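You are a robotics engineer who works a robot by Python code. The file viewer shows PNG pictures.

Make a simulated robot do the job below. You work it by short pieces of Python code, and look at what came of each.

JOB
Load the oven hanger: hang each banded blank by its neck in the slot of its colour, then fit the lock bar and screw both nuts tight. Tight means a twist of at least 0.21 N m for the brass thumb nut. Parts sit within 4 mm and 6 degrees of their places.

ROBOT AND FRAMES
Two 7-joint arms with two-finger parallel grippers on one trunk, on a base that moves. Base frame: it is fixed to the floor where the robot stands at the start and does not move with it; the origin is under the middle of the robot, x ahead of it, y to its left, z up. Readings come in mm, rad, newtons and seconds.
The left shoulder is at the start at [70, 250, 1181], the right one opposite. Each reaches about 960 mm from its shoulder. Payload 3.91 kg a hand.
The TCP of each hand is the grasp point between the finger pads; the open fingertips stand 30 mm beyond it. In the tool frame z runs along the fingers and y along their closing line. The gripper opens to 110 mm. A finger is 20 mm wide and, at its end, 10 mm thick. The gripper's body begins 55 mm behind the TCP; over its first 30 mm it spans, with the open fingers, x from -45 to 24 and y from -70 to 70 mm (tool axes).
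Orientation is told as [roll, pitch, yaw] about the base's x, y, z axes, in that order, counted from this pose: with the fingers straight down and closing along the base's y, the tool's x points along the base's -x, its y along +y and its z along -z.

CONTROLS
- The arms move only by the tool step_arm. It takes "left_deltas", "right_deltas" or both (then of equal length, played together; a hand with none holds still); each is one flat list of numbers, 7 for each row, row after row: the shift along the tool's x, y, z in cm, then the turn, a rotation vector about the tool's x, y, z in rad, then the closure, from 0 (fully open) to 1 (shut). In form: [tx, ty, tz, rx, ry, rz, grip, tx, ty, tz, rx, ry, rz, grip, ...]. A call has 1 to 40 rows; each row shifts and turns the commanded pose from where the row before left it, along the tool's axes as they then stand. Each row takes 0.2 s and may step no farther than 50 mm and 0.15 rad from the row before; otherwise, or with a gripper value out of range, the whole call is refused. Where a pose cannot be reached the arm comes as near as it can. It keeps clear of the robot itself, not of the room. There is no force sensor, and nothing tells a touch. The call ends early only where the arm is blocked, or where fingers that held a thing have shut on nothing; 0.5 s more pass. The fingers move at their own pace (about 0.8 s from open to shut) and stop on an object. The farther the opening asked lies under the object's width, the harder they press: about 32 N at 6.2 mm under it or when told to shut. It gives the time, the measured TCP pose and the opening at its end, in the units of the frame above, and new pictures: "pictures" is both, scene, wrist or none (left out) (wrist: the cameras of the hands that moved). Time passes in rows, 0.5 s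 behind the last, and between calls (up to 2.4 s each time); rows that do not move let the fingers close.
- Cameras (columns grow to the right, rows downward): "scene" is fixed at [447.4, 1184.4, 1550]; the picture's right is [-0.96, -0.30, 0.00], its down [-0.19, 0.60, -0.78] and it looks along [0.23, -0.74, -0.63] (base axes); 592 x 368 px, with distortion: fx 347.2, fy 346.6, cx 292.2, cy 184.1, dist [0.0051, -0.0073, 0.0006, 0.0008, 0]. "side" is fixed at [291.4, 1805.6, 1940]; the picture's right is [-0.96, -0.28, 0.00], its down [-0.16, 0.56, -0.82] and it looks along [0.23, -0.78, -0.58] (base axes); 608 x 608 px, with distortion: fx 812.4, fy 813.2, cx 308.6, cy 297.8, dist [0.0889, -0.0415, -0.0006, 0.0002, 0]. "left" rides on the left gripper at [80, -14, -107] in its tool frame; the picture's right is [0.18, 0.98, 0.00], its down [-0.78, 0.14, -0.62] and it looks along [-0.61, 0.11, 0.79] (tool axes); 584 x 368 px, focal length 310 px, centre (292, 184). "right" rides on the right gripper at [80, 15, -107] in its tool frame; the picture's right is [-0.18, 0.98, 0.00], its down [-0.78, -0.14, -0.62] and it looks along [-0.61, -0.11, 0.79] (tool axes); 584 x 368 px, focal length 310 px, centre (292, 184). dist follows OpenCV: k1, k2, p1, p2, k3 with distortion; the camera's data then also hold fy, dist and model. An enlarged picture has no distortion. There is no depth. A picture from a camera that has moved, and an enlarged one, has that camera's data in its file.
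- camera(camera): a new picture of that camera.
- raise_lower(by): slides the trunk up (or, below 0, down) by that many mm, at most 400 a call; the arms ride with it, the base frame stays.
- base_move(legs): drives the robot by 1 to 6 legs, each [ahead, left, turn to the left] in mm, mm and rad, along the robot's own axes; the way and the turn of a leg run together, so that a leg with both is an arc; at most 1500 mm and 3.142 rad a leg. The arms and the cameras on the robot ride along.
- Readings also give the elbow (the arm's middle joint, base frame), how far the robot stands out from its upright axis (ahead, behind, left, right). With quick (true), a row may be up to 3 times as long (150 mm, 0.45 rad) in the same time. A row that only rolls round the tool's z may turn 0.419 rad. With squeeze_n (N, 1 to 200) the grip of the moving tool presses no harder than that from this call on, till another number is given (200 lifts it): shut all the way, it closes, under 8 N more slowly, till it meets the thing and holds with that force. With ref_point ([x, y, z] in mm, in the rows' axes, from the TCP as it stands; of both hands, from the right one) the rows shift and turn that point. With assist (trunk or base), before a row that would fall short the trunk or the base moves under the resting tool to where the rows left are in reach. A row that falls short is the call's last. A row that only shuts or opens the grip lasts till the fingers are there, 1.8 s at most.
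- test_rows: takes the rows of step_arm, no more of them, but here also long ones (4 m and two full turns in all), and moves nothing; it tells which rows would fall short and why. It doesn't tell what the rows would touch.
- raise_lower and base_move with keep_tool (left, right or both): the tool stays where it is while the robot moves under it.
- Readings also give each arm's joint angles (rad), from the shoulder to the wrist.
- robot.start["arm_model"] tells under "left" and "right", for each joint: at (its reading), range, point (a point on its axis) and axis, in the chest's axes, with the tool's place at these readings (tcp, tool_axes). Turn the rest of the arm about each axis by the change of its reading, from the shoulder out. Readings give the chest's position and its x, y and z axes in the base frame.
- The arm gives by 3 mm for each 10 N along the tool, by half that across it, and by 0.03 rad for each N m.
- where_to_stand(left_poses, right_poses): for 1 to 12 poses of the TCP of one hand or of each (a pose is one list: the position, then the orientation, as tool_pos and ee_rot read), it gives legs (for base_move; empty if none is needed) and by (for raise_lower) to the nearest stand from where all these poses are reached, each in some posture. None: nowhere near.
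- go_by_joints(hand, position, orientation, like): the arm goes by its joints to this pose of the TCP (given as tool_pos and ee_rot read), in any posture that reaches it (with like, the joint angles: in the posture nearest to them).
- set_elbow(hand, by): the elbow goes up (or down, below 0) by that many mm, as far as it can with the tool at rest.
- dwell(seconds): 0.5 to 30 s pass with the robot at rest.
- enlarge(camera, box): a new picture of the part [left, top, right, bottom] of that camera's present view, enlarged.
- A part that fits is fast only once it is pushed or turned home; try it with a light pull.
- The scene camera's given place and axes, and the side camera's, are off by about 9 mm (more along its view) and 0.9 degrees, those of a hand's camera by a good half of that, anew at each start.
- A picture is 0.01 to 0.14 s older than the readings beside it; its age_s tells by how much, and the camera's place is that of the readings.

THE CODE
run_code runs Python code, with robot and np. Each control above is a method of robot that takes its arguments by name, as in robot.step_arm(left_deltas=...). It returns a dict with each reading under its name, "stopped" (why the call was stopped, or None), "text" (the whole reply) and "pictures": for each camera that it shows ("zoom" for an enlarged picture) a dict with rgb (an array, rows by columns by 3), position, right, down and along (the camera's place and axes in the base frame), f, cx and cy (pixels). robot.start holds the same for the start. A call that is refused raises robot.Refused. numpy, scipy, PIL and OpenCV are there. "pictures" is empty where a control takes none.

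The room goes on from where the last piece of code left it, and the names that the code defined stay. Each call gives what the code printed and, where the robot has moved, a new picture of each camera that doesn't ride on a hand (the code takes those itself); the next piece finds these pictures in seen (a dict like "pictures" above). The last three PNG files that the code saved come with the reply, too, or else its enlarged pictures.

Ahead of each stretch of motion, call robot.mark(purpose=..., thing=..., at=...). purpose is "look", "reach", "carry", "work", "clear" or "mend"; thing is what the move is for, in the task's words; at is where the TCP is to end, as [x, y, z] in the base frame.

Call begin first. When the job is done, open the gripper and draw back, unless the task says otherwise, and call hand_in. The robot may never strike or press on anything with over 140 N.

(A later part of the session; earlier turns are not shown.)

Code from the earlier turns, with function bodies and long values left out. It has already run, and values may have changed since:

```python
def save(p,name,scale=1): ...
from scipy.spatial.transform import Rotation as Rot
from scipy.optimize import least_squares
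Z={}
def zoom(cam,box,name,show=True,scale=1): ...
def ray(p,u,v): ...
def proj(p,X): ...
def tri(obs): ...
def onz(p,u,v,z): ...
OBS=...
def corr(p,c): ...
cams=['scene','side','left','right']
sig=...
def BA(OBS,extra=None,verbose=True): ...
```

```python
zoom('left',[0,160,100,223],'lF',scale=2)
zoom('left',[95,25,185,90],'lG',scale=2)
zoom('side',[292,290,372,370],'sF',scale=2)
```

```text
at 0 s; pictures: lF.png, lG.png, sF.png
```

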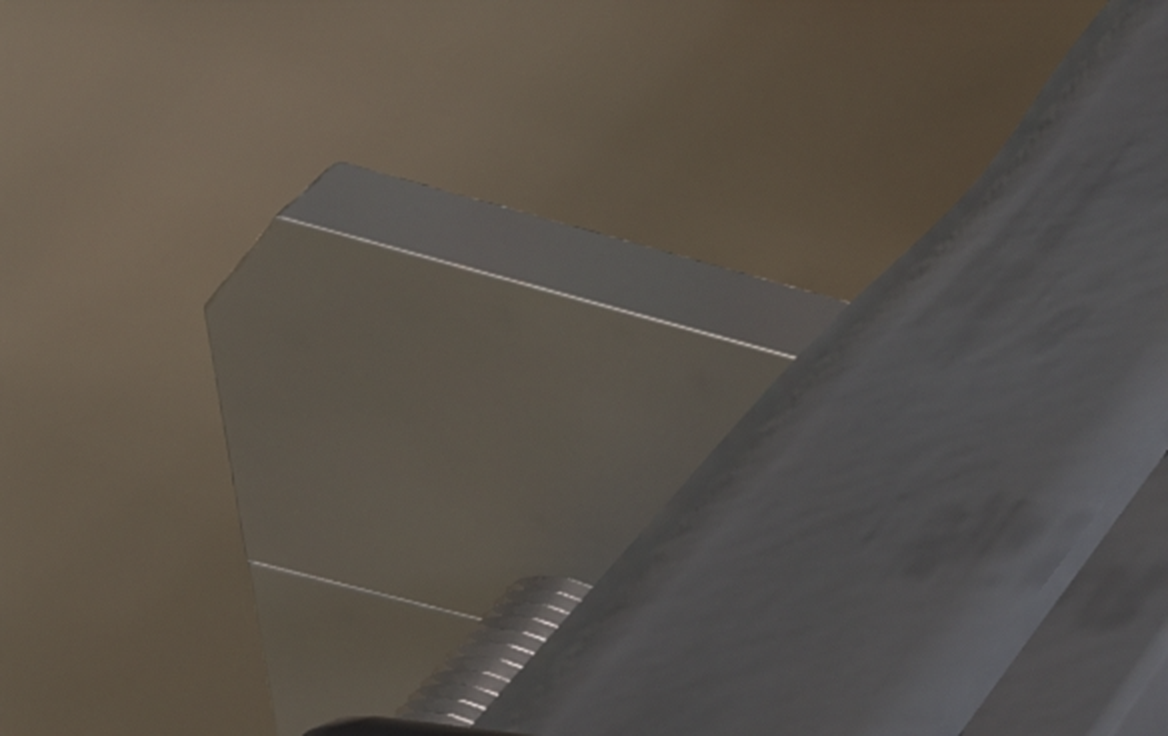

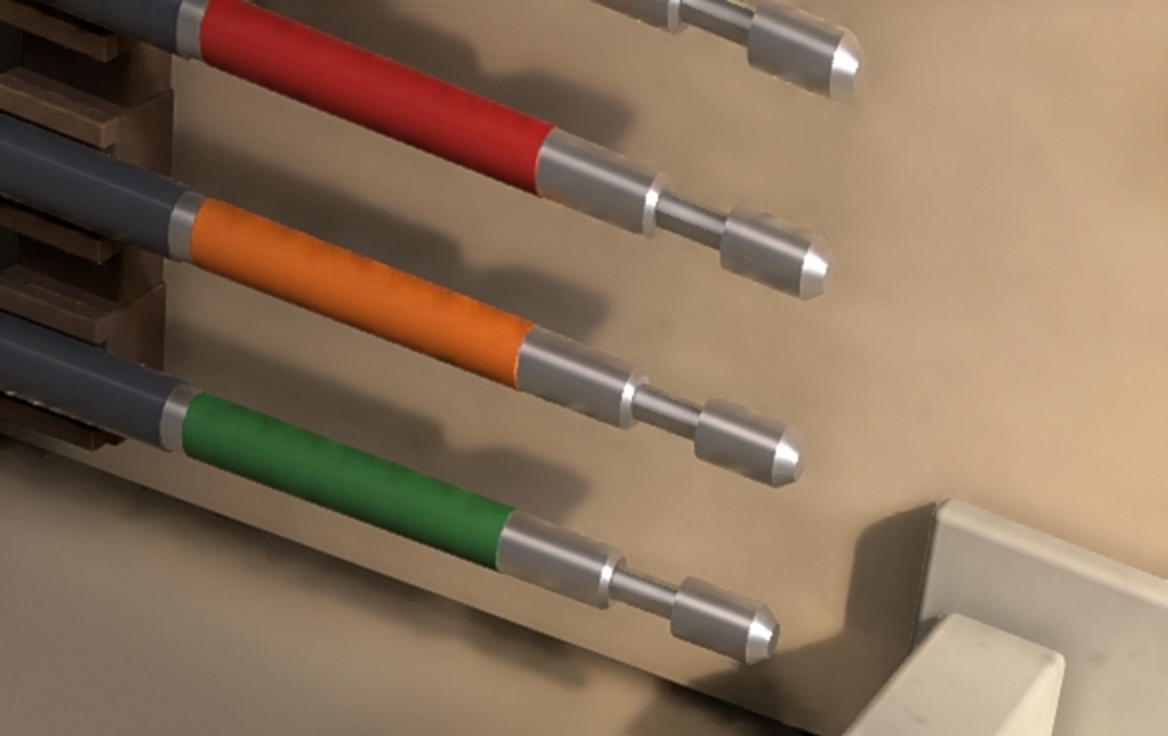

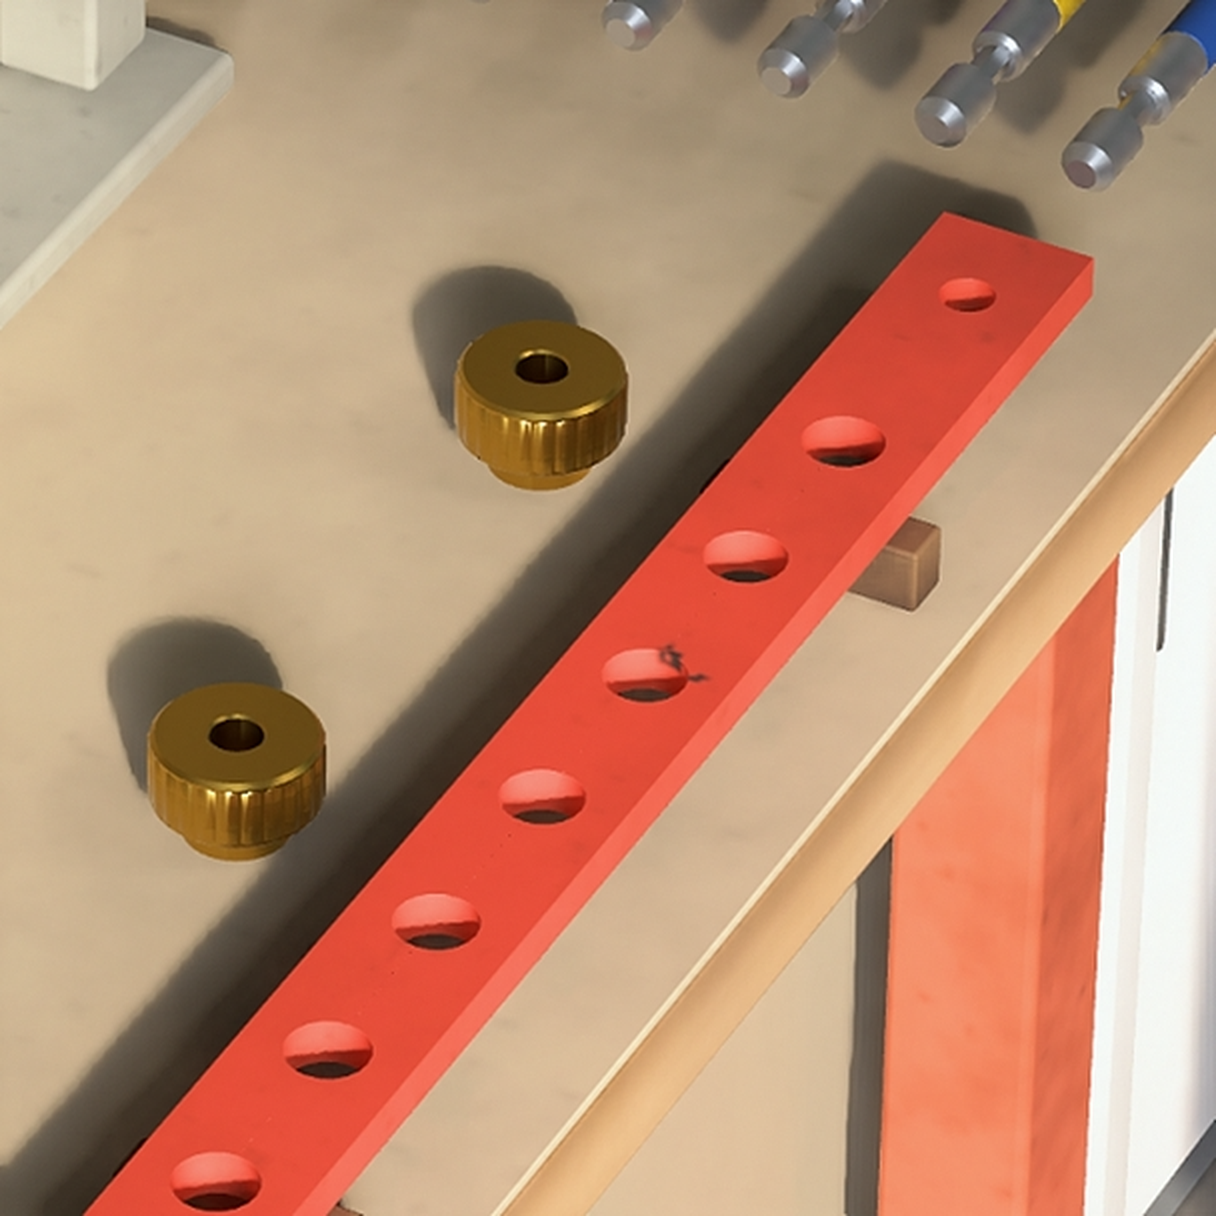

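```python
def add(n,d,s=2):
    for k,(u,v) in d.items(): OBS.setdefault(k,[]).append((n,u/s,v/s))
for k in ['studLt','studRt','studLb','studRb']: OBS.pop(k)
add('sD',dict(T0a=(728,947),T0b=(934,774),T1a=(998,723),T1b=(1068,665),T2a=(1129,613),T2b=(1196,555),T1a_=(999,758),seamL=(498,904),backL=(119,797),S1=(772,683),S2=(908,573),S3=(1037,469),S4=(1165,366),studLt=(590,663),brdLt=(477,408)))
add('sE',dict(T7a=(924,562),T7b=(1088,427),T6a=(811,658),T6b=(872,606),T5a=(694,757),T5b=(756,703),T4a=(574,857),T4b=(637,802),T3a=(450,960),T3b=(516,905),S7=(715,529),S6=(598,624),S5=(481,720),T5a_=(694,789),studRt=(871,253),brdRt=(588,172)))
add('cD',dict(T0a=(581,679),T0b=(793,527),T1a=(858,481),T1b=(927,431),T2a=(988,387),T2b=(1055,340),T3a=(1114,298),T3b=(1177,253),seamL=(370,634),backL=(34,529),S1=(656,443),S2=(791,351),S3=(918,264),S4=(1044,180),T1a_=(859,514),studLt=(455,405),brdLt=(367,168)))
add('cE',dict(T7a=(913,424),T7b=(1058,322),T6a=(808,499),T6b=(864,460),T5a=(698,576),T5b=(757,535),T4a=(585,657),T4b=(646,614),S7=(733,392),S6=(624,466),S5=(511,543),T5a_=(699,607),studRt=(873,157),brdRt=(625,70)))
add('lD',dict(T6a=(277,262),T5b=(420,302),T5a=(574,343),T4b=(705,379),T4a=(849,418),T3b=(972,452),T3a=(1107,489),S6=(285,440),S5=(559,508),T5a_=(583,310)))
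add('lE',dict(T2b=(377,391),T2a=(505,425),T1b=(611,455),T1a=(731,488),T0b=(832,515),T1a_=(728,454)))
add('lF',dict(T7b=(278,216)))
def extra(C,P):
    ks=[k for k in P if (k[0] in 'TS' and not k.endswith('_')) or k in('seamL','backL')]
    zs=np.array([P[k][2] for k in ks]); r=list((zs-zs.mean())/0.2)
    ks=['bs1','bs2']+['h%d'%i for i in range(1,8)]
    zs=np.array([P[k][2] for k in ks]); r+=list((zs-zs.mean())/0.3)
    ks=[k for k in P if k[:3] in('hd_','tl_')]
    zs=np.array([P[k][2] for k in ks]); r+=list((zs-zs.mean())/1.0)
    return r
C,P=BA(OBS,extra)
d=P['T0b']-P['T7b']; print('angle',np.degrees(np.arctan2(d[0],d[1])))
```

```text
rms 0.39587457707938273
scene [-1.122  0.53  -8.519 -0.019  0.008 -0.009]
side [-4.659 -3.209  4.879  0.007  0.003  0.003]
left [ 1.779 -3.053 -5.518 -0.015  0.002 -0.002]
right [-0.961  0.701  4.817 -0.002  0.003 -0.002]
nut1 [710.2 184.8 721.2] [[-0.1, 1.2], [0.5, -0.7], [0.4, -0.8], [-0.8, 1.0]]
nut2 [731.5 294.  721.4] [[0.0, 0.2], [0.2, -0.2], [-0.1, 0.1], [0.3, 0.1]]
bs1 [646.2 146.4 722.7] [[-0.3, 1.4], [0.1, 0.2], [-0.7, -0.1]]
bs2 [713.5 449.6 722.5] [[0.5, -0.2], [0.3, 0.7]]
h1 [656.3 192.3 722.6] [[0.1, 0.3], [-0.2, 0.1], [-0.3, -0.2]]
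h2 [664.  227.3 722.6] [[0.1, 0.4], [-0.3, -0.1], [-0.0, 0.0], [-0.1, -0.3]]
h3 [672.1 262.4 722.5] [[-0.2, 0.4], [0.2, -0.6], [0.1, -0.2], [-0.1, 0.2]]
h4 [680.  297.7 722.5] [[-0.1, -0.4], [0.2, -0.0], [0.4, 0.2], [-0.1, -0.1]]
h5 [687.8 332.6 722.5] [[-0.6, -0.6], [-0.1, -0.1], [0.1, -0.4], [0.1, -0.3]]
h6 [695.6 367.8 722.5] [[0.0, -0.6], [0.5, -0.0]]
h7 [703.2 403.4 722.6] [[-0.3, -0.1], [0.0, -0.3]]
bolt1 [827.  162.4 712.6] [[-0.0, 0.1], [0.3, -0.0], [-0.0, 0.2]]
bolt2 [871.3 358.3 711.4] [[0.2, -0.4], [-0.0, 0.3]]
hd_green [808.5  73.8 728.7] [[0.2, 0.1], [-0.2, -0.0], [-0.1, 0.0]]
hd_orange [778.9  79.3 728.6] [[-0.2, -0.0], [0.2, -0.0], [0.0, -0.0]]
hd_red [749.3  86.3 728.6] [[0.0, 0.0], [0.6, 0.2], [-0.0, 0.5]]
hd_white [719.7  93.1 728.7] [[-0.2, -0.2], [0.6, 1.2], [-0.1, -0.3], [0.1, 1.7]]
hd_purple [690.3  99.8 728.8] [[-0.2, -0.4], [-0.0, 0.3], [0.3, -0.3], [-0.3, 0.2]]
hd_yellow [661.  106.8 729.1] [[0.1, -0.2], [-0.2, 0.7], [-0.2, 0.0]]
hd_blue [633.9 112.2 728.4] [[0.1, -0.8], [-0.3, 0.5], [0.0, -0.2]]
tl_green [ 725.  -302.1  728.4] [[-0.0, -0.3], [-0.2, -0.1], [0.1, -0.3]]
tl_orange [ 695.5 -295.3  728.4] [[-0.3, -0.1], [-0.1, -0.5], [0.1, -0.7]]
tl_red [ 665.7 -288.5  728.6] [[0.1, -0.1], [-0.3, -0.0], [-0.0, -0.2]]
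tl_white [ 636.4 -281.7  728.8] [[0.2, 0.1], [0.4, 0.6], [-0.1, 0.7]]
tl_purple [ 607.2 -275.5  728.5] [[0.7, 0.5], [-0.4, -0.6], [0.1, 0.2]]
tl_yellow [ 578.3 -268.8  728.6] [[0.1, -0.2], [-0.3, 0.2], [-0.0, -0.2]]
tl_blue [ 550.5 -262.8  728.3] [[0.5, 0.0], [0.1, -0.1], [0.2, 0.4]]
T0a [ 804.2  444.3 1104.4] [[0.4, 0.1], [-0.4, -0.1]]
T0b [ 792.6  391.9 1104.4] [[0.0, 0.3], [-0.1, -0.3], [-0.0, -0.1]]
T1a [ 788.7  375.5 1104.4] [[-0.1, -0.4], [-0.3, 0.1], [0.1, -0.7]]
T1b [ 784.7  356.7 1104.3] [[-0.4, -0.8], [0.2, -0.0], [0.3, -0.3]]
T2a [ 780.9  340.4 1104.4] [[-0.2, -0.2], [0.2, 0.4], [-0.0, -0.0]]
T2b [ 776.9  321.5 1104.4] [[-0.0, 0.0], [-0.0, -0.3], [0.1, -0.1]]
T1a_ [ 788.6  375.8 1099. ] [[0.1, -0.1], [0.2, 0.6], [-0.1, 0.5]]
seamL [ 838.   441.8 1104.4] [[0.0, -0.1], [-0.1, 0.1]]
backL [ 898.1  428.4 1104.4] [[-0.2, -0.3], [0.2, 0.4]]
S1 [ 822.3  373.5 1104.4] [[0.5, 0.2], [-0.5, -0.2]]
S2 [ 814.4  338.1 1104.4] [[-0.1, 0.4], [0.1, -0.5]]
S3 [ 806.6  303.3 1104.4] [[-0.2, 0.2], [0.3, -0.3]]
S4 [ 798.4  267.8 1104.4] [[0.2, 0.2], [-0.2, -0.2]]
studLt [ 829.7  424.3 1133.3] [[0.0, -0.0], [-0.0, 0.0]]
brdLt [ 858.3  388.  1149.3] [[-0.1, 0.1], [0.1, -0.1]]
T7a [ 741.6  164.2 1104.4] [[0.3, 0.1], [-0.3, -0.1]]
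T7b [ 730.   112.3 1104.4] [[-0.5, -0.1], [0.1, -0.9], [0.1, -0.3]]
T6a [ 749.5  199.6 1104.4] [[-0.1, 0.0], [0.0, -0.2], [0.0, -0.1]]
T6b [ 745.3  180.9 1104.4] [[-0.1, 0.5], [0.1, -0.7]]
T5a [ 757.4  235.  1104.4] [[-0.3, -0.4], [0.3, 0.3], [0.1, 0.0]]
T5b [ 753.2  216.3 1104.4] [[-0.2, 0.3], [-0.1, -0.2], [-0.1, -0.3]]
T4a [ 765.2  270.  1104.4] [[-0.1, -0.2], [0.1, 0.2], [0.0, 0.1]]
T4b [ 761.1  251.3 1104.4] [[0.2, 0.3], [-0.1, -0.1], [-0.1, 0.2]]
T3a [ 773.   305.2 1104.4] [[0.1, -0.1], [-0.2, 0.2], [-0.1, -0.1]]
T3b [ 768.9  286.5 1104.4] [[-0.1, -0.2], [0.1, 0.0], [0.1, -0.0]]
S7 [ 775.1  161.8 1104.4] [[0.5, -0.4], [-0.7, 0.5]]
S6 [ 783.   197.5 1104.4] [[0.5, -0.1], [-0.3, 0.6], [-0.1, 0.3]]
S5 [ 790.7  232.7 1104.4] [[-0.2, 0.4], [0.5, 0.3], [-0.2, 0.5]]
T5a_ [ 757.3  234.8 1098.9] [[0.2, 0.2], [0.2, 0.3], [-0.1, 0.5]]
studRt [ 763.4  116.9 1131.2] [[-0.2, 0.0], [0.3, -0.0]]
brdRt [ 801.7  139.7 1149.8] [[-0.2, 0.1], [0.2, -0.1]]
angle 12.62194164447305
at 0 s; pictures: none, as the robot has not moved
```

```python
ang=np.radians(12.6)
U=np.array([np.cos(ang),-np.sin(ang),0]);W=np.array([np.sin(ang),np.cos(ang),0]);ZZ=np.array([0,0,1.])
RT=np.array([U,W,ZZ]).T
O=np.array([796.0,272.3,0])
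def toT(X): return (np.asarray(X)-O)@RT
def frT(x): return O+np.asarray(x,float)@RT.T
for k in P: print(k,toT(P[k]).round(1))
def cz(n): return corr(Z[n],C[Z[n]['cam']])
def pz(n,u,v,z,s=2): return toT(onz(cz(n),u/s,v/s,z)).round(1)
print('orange blank')
for nm,uv in dict(tip=(803,462),headtop1=(787,424),headtop2=(774,486),headbot1=(710,398),headbot2=(696,458),neck1=(668,391),neck2=(659,424),sh1=(645,378),sh2=(631,425),band1=(533,323),band2=(515,388),be1=(208,197),be2=(193,263),rack=(165,283)).items(): print(nm,pz('lG',*uv,728.6))
print('bar',[pz('sF',*uv,722.6) for uv in [(944,211),(1093,257),(939,294),(996,294),(801,441),(886,441)]])
print('nut',[pz('sF',*uv,721.3) for uv in [(455,372),(629,372),(515,367),(568,367)]])
print('board',pz('sD',495,697,1104.4),pz('sD',478,694,1104.4),pz('sE',590,441,1104.4))
print('stud',pz('sD',568,840,1104.4),pz('sD',627,840,1104.4),pz('sE',846,418,1104.4),pz('sE',895,418,1104.4))
print('table back',pz('lG',0,437,701),pz('lG',780,725,701))
print('table front',pz('sF',1216,330,701),pz('sF',497,1210,701),pz('sC',567,158,701,1))
zoom('side',[330,150,480,330],'sG',scale=1.5)
zoom('right',[130,20,330,200],'rD',scale=2)
zoom('scene',[130,30,400,240],'cF',scale=2)
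```

```text
nut1 [ -64.6 -104.1  721.2]
nut2 [-67.7   7.1 721.4]
bs1 [-118.8 -155.6  722.7]
bs2 [-119.2  155.1  722.5]
h1 [-118.9 -108.5  722.6]
h2 [-119.   -72.8  722.6]
h3 [-118.8  -36.7  722.5]
h4 [-118.7   -0.5  722.5]
h5 [-118.7   35.3  722.5]
h6 [-118.8   71.3  722.5]
h7 [-119.1  107.7  722.6]
bolt1 [  54.2 -100.5  712.6]
bolt2 [ 54.7 100.4 711.4]
hd_green [  55.5 -191.   728.7]
hd_orange [  25.4 -192.1  728.6]
hd_red [  -5.  -191.7  728.6]
hd_white [ -35.3 -191.6  728.7]
hd_purple [ -65.5 -191.4  728.8]
hd_yellow [ -95.7 -190.9  729.1]
hd_blue [-123.2 -191.6  728.4]
tl_green [  56.  -576.   728.4]
tl_orange [  25.7 -575.9  728.4]
tl_red [  -4.8 -575.7  728.6]
tl_white [ -34.9 -575.5  728.8]
tl_purple [ -64.8 -575.8  728.5]
tl_yellow [ -94.4 -575.6  728.6]
tl_blue [-122.9 -575.8  728.3]
T0a [ -29.5  169.6 1104.4]
T0b [ -29.4  116.  1104.4]
T1a [ -29.6   99.1 1104.4]
T1b [ -29.4   79.9 1104.3]
T2a [ -29.6   63.2 1104.4]
T2b [ -29.4   43.9 1104.4]
T1a_ [ -29.8   99.4 1099. ]
seamL [   4.   174.6 1104.4]
backL [  65.6  174.6 1104.4]
S1 [   3.6  104.5 1104.4]
S2 [   3.6   68.2 1104.4]
S3 [   3.6   32.5 1104.4]
S4 [   3.3   -3.9 1104.4]
studLt [  -0.3  155.7 1133.3]
brdLt [  35.6  126.5 1149.3]
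T7a [ -29.5 -117.4 1104.4]
T7b [ -29.6 -170.6 1104.4]
T6a [ -29.6  -81.1 1104.4]
T6b [ -29.6 -100.3 1104.4]
T5a [ -29.6  -44.9 1104.4]
T5b [ -29.5  -64.  1104.4]
T4a [ -29.6   -8.9 1104.4]
T4b [ -29.5  -28.1 1104.4]
T3a [ -29.6   27.1 1104.4]
T3b [ -29.5    8.  1104.4]
S7 [   3.8 -112.4 1104.4]
S6 [   3.7  -75.8 1104.4]
S5 [   3.5  -39.8 1104.4]
T5a_ [ -29.6  -45.1 1098.9]
studRt [   2.1 -158.8 1131.2]
brdRt [  34.4 -128.1 1149.8]
orange blank
tip [  25.1 -190.8  728.6]
headtop1 [  20.2 -193.8  728.6]
headtop2 [  30.6 -194.4  728.6]
headbot1 [  20.8 -205.2  728.6]
headbot2 [  30.9 -206.   728.6]
neck1 [  22.2 -211.2  728.6]
neck2 [  27.9 -211.9  728.6]
sh1 [  21.6 -214.7  728.6]
sh2 [  29.7 -215.8  728.6]
band1 [  19.9 -231.1  728.6]
band2 [  30.9 -232.7  728.6]
be1 [  20.1 -277.   728.6]
be2 [  30.8 -278.6  728.6]
rack [  35.5 -282.4  728.6]
bar [array([-104.7, -175.8,  722.6]), array([-132.7, -175.7,  722.6]), array([-114.5, -153.7,  722.6]), array([-122.9, -158.3,  722.6]), array([-112.6, -105.3,  722.6]), array([-125. , -112. ,  722.6])]
nut [array([-52.5, -96.6, 721.3]), array([ -78. , -110.5,  721.3]), array([ -60.6, -102.7,  721.3]), array([ -68.4, -106.9,  721.3])]
board [  35.4  126.3 1104.4] [  38.   126.7 1104.4] [  35.2 -129.6 1104.4]
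stud [   5.   155.4 1104.4] [  -2.1  151.6 1104.4] [   4.5 -155.5 1104.4] [  -2.2 -159.1 1104.4]
table back [  84.4 -317.7  701. ] [  84.3 -195.2  701. ]
table front [-148.1 -194.1  701. ] [-148.2   70.6  701. ] [-147.6 -593.4  701. ]
at 0 s; pictures: sG.png, rD.png, cF.png
```

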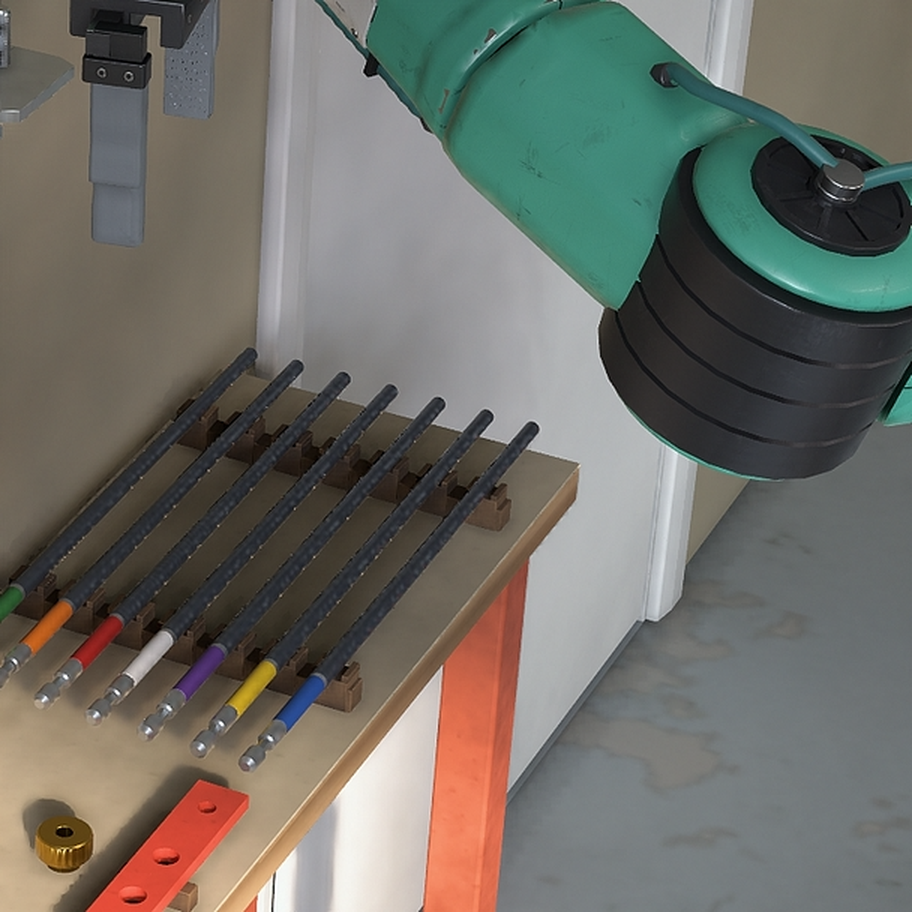

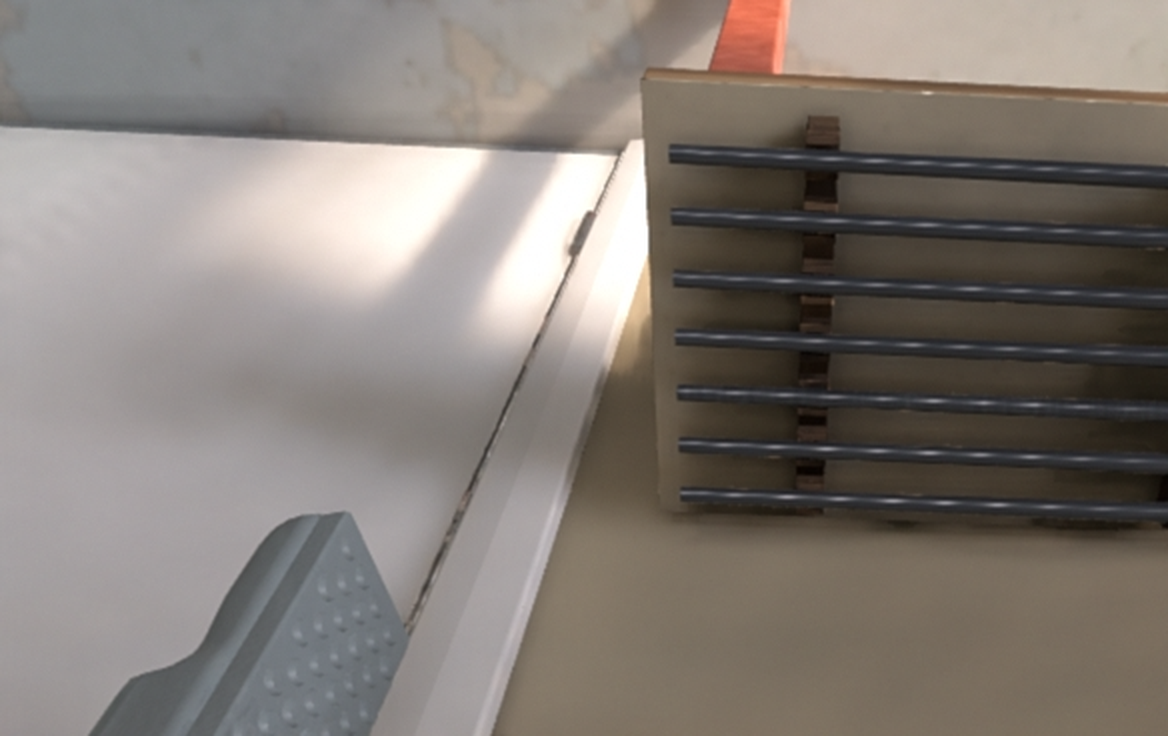

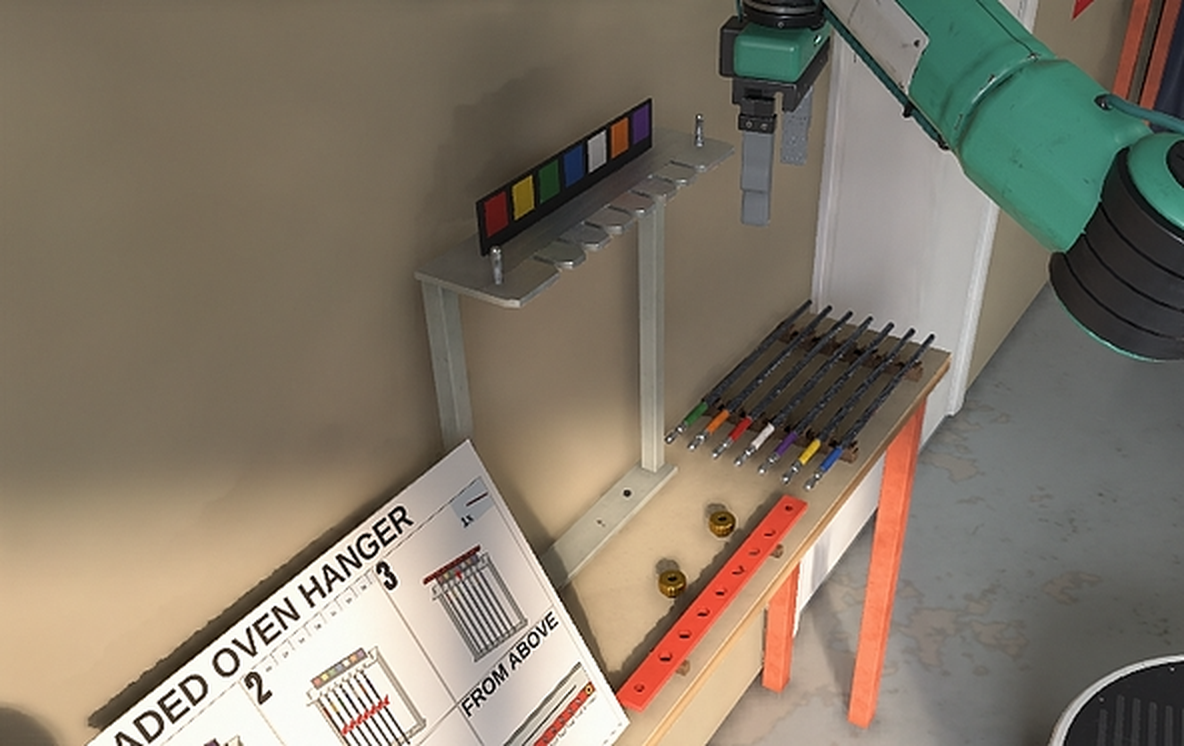

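```python
print('wall floor',pz('sG',689,563,0,1.5),pz('sG',750,481,0,1.5),pz('cF',966,398,0),pz('cF',1046,287,0))
print('door',pz('sG',508,800,0,1.5),pz('sG',642,620,0,1.5),pz('rD',0,127,0),pz('rD',615,154,0),'frame',pz('sG',660,621,0,1.5),pz('sG',682,592,0,1.5))
ps=dict(robot.start['pictures']['side']);ps['cam']='side';Z['s0']=ps
pc=dict(robot.start['pictures']['scene']);pc['cam']='scene';Z['c0']=pc
print('under table',pz('s0',348,402,0,1),pz('s0',251,531,0,1))
print('sheet top right',toT(tri([(cz('sA'),379,23),(cz('cF'),469/2,439/2),(cz('lE'),853/2,204/2)])[0]))
print('sheet bot right',toT(tri([(cz('sA'),529,299),(cz('cC'),209,345),(cz('lB'),453,123)])[0]))
print('post',pz('lG',946,613,708),pz('lG',1064,655,708))
zoom('side',[300,60,400,205],'sH',scale=2)
zoom('side',[420,0,520,105],'sI',scale=2)
zoom('scene',[270,0,370,100],'cG',scale=2)
```

```text
wall floor [   86.4 -1600.1     0. ] [   86.6 -1756.9     0. ] [   77.  -1582.7     0. ] [   80.2 -2200.6    -0. ]
door [   89.  -1194.3     0. ] [   89.7 -1494.8     0. ] [   93.5 -1328.8     0. ] [  91.6 -715.5    0. ] frame [   75.6 -1500.7     0. ] [   75.2 -1553.      0. ]
under table [  78.7 -555.9    0. ] [83.2 79.6  0. ]
sheet top right [ 23.186 184.416 969.201]
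sheet bot right [-125.887  185.283  708.288]
post [  50.4 -171.   708. ] [  49.9 -151.8  708. ]
at 0 s; pictures: sH.png, sI.png, cG.png
```

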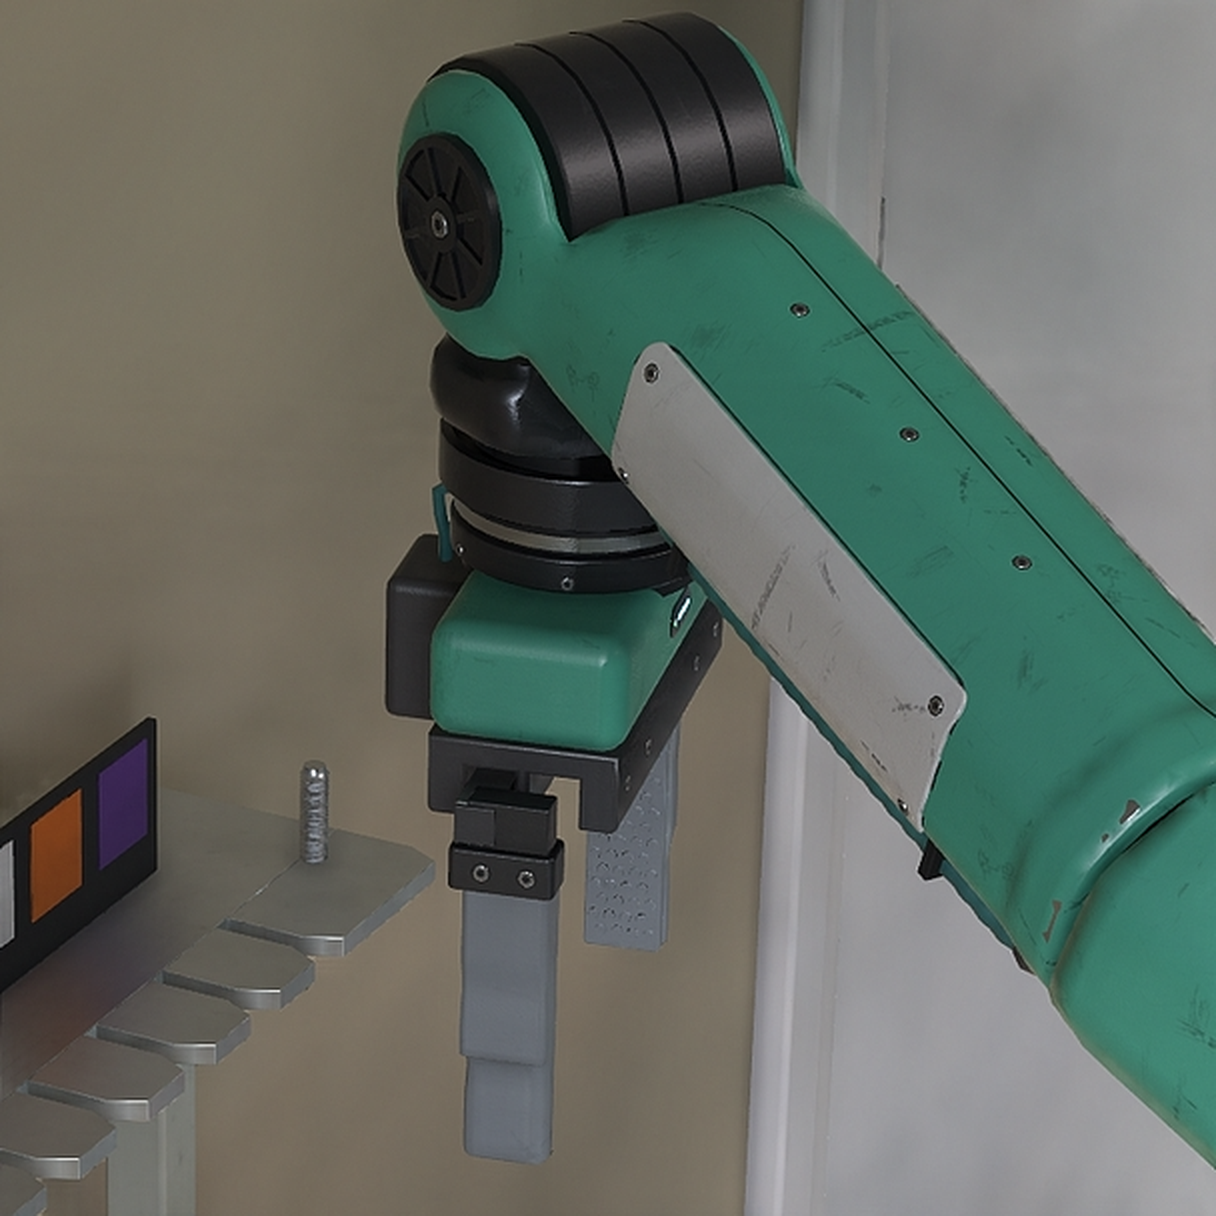

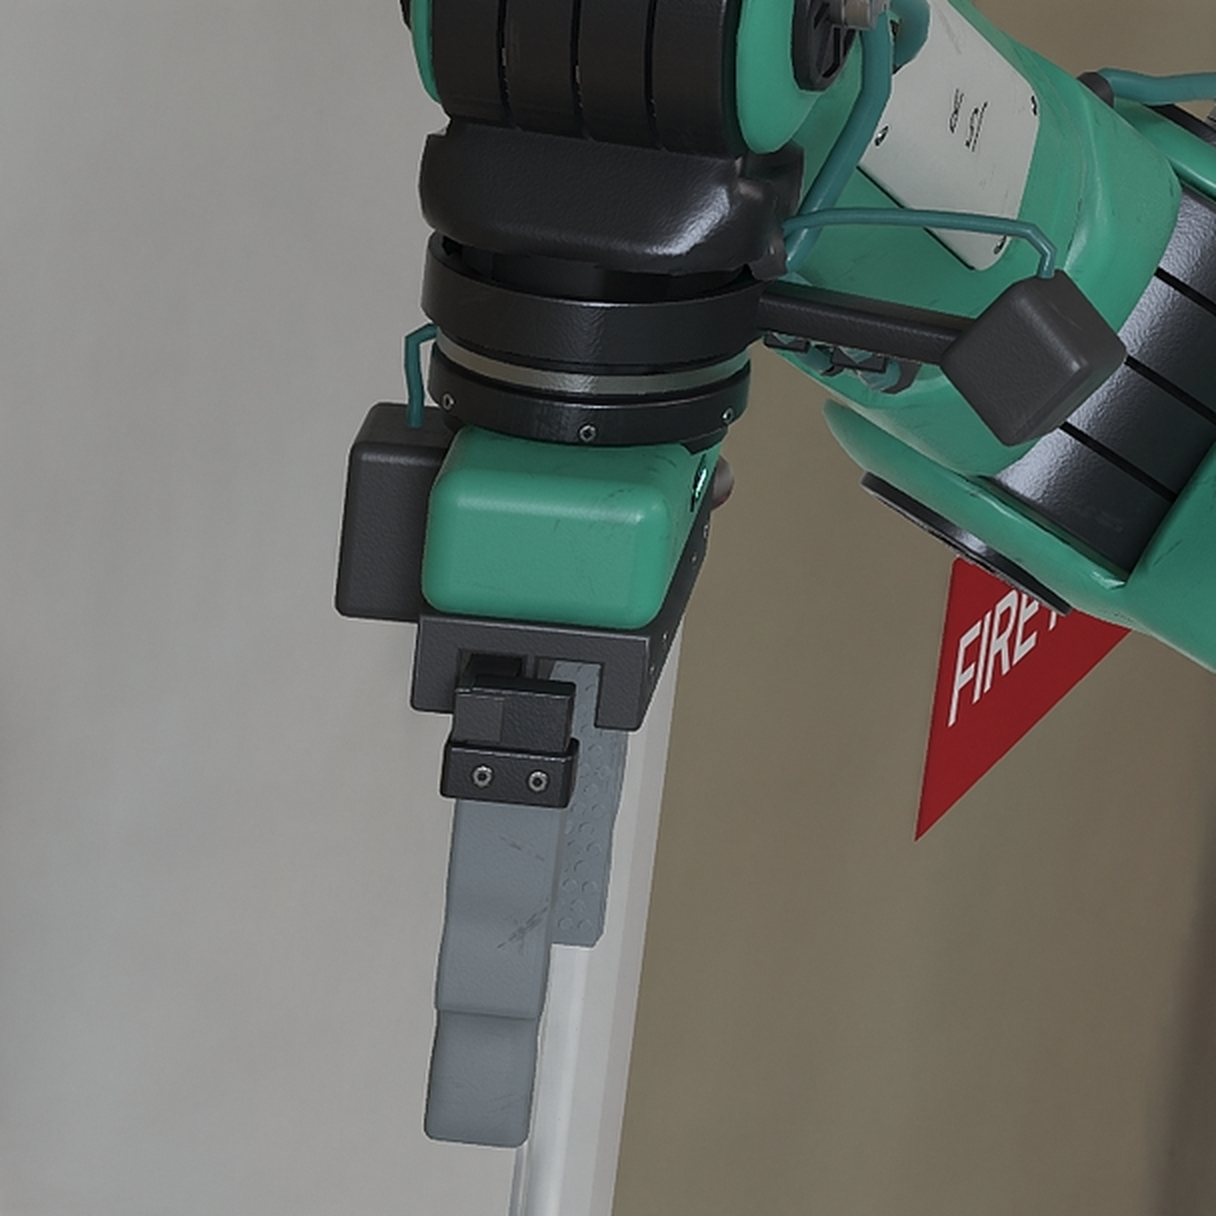

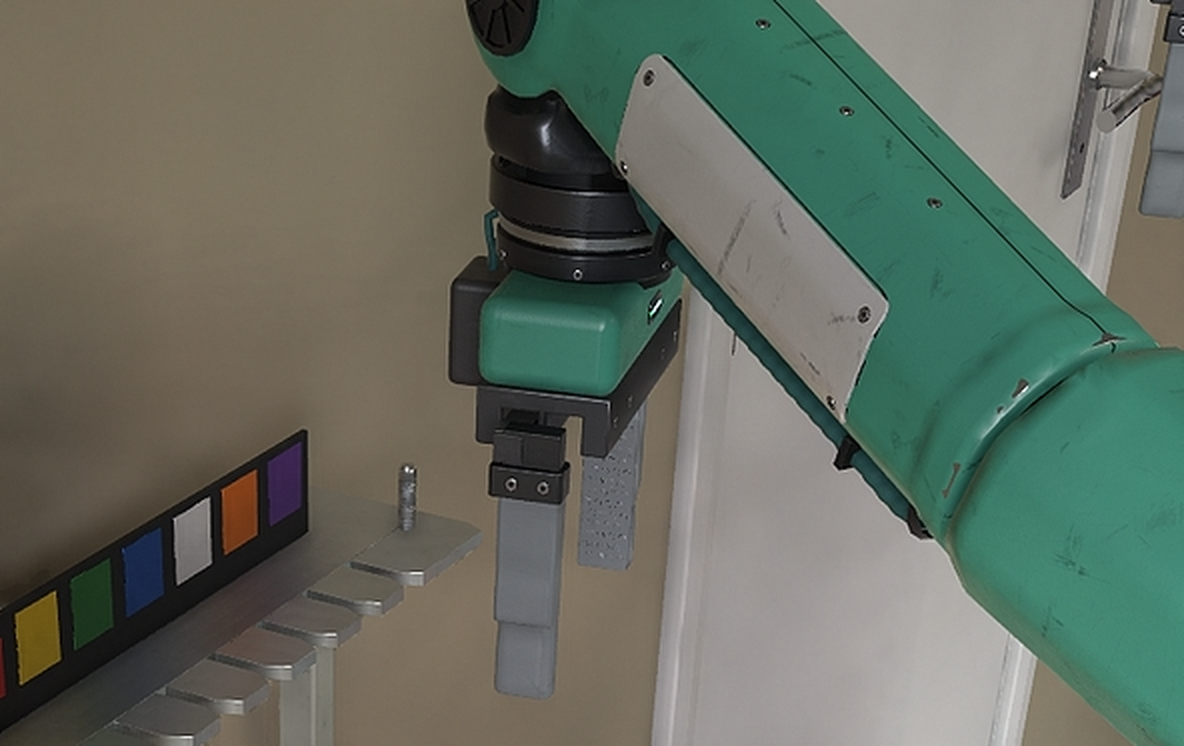

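```python
print('table corner',toT(tri([(cz('sC'),567,158),(cz('cB'),515,130),(cz('rD'),642/2,79/2)])[0]))
print('rack',[pz('rA',*uv,722,1) for uv in [(155,47),(181,49)]],[pz('rB',*uv,722,1) for uv in [(248,73),(270,74)]])
R0=np.diag([-1.,1,-1])
def Rof(rpy): return Rot.from_euler('xyz',rpy).as_matrix()@R0
def rpyof(R): return Rot.from_matrix(R@R0).as_euler('xyz')
def rv(v): return Rot.from_rotvec(v).as_matrix()
def lg(R): return Rot.from_matrix(R).as_rotvec()
def G(gap): return float(np.clip(1-gap/110.,0,1))
def meas(r,h='left'): return np.array(r[h+'_tool_pos'],float),Rof(r[h+'_ee_rot'])
CMD={h:meas(robot.start,h) for h in ['left','right']}
def rows_from(poses,start):
    p,R=start; out=[]
    for q,Q,g in poses:
        out+=list(R.T@(q-p)/10)+list(lg(R.T@Q))+[g]; p,R=q,Q
    return [float(x) for x in out]
def sample(f,vmax=40,wmax=0.13,acc=0.34,v0=0.,v1=0.):
    # f(s)->(p,R,g), s in 0..1 ; rows with eased speed
    S=np.linspace(0,1,401); F=[f(s) for s in S]
    c=np.array([0]+[max(np.linalg.norm(b[0]-a[0])/vmax,np.linalg.norm(lg(a[1].T@b[1]))/wmax,1e-9) for a,b in zip(F,F[1:])]); L=np.cumsum(c)
    m=(L[1:]+L[:-1])/2; v=np.minimum(1,np.minimum(np.sqrt(v0**2+2*acc*m),np.sqrt(v1**2+2*acc*(L[-1]-m))))
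    t=np.concatenate([[0],np.cumsum(c[1:]/v)]); n=max(1,int(np.ceil(t[-1])))
    return [f(s) for s in np.interp(np.arange(1,n+1)/n*t[-1],t,S)]
def bez(pts,s):
    pts=[np.asarray(p,float) for p in pts]
    while len(pts)>1: pts=[a*(1-s)+b*s for a,b in zip(pts,pts[1:])]
    return pts[0]
def ss(s,a=0,b=1):
    t=np.clip((s-a)/(b-a),0,1); return t*t*(3-2*t)
def slerp(A,B,t): return A@rv(lg(A.T@B)*t)
def curve(pts,Ra,Rb,ga,gb,r=(0,1),gr=(0,0.01)):
    return lambda s:(bez(pts,s),slerp(Ra,Rb,ss(s,*r)),ga+(gb-ga)*ss(s,*gr))
LOG=[]
def go(poses,h='left',pictures='wrist',**kw):
    global last
    for i in range(0,len(poses),40):
        ch=poses[i:i+40]
        r=robot.step_arm(**{h+'_deltas':rows_from(ch,CMD[h])},pictures=pictures,**kw); CMD[h]=(ch[-1][0],ch[-1][1]); last=r
        p,R=meas(r,h); LOG.append((h,CMD[h],r))
        print('t',r['time_s'],'rows',len(ch),'stopped',r['stopped'],'| T',toT(p).round(1),'err',((p-CMD[h][0])@RT).round(1),(lg(R@CMD[h][1].T)@RT).round(4),'gap',r[h+'_finger_gap'],'q',r[h+'_joint angles'],'chest',r['chest position'])
        if r['stopped']: print(r['text']); raise RuntimeError('stopped')
    return r
def test(poses,h='left',start=None):
    print(robot.test_rows(**{h+'_deltas':rows_from(poses,start or CMD[h])})['text'])
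RB=np.array([-W,-U,-ZZ]).T
RG=rv(W*np.radians(-45))@RB
print('RG z',RG[:,2]@RT)
RH=np.array([-ZZ,W,U]).T
WG=-322.; DZ=20.
def grasp_p(u,z=728.6): return frT([u,WG,z])-RG[:,2]*DZ
def hang_p(u,w,z): return frT([u,w,z])-RH[:,2]*DZ
g=G(22)
pre=grasp_p(-123)-RG[:,2]*45
test([(pre,RG,g),(grasp_p(-123),RG,g),(grasp_p(-123)+ZZ*50,RG,g),(hang_p(-60,0,990),RH,g),(hang_p(0,0,990),RH,g),(hang_p(-60,108,990),RH,g),(hang_p(-60,-108,990),RH,g),(grasp_p(55),RG,g)])
zoom('left',[100,100,200,163],'lfa',scale=2)
zoom('left',[350,145,450,208],'lfb',scale=2)
```

```text
table corner [-148.055 -590.413  702.335]
rack [array([-137.3, -313.6,  722. ]), array([-136.8, -297.3,  722. ])] [array([-136.3, -513.4,  722. ]), array([-136.3, -498.9,  722. ])]
RG z [ 0.707 -0.    -0.707]
left hand would fall short: row 4, 5, 6, 7, 8 (row 4: joint 3, 5 at its end (1 is at the shoulder); short by 245.0 mm and 1.1 rad; another posture of the arm reaches the last pose; with assist the robot looks for a place from which the rows are in reach)
at 0 s; pictures: scene, side, lfa.png, lfb.png
```

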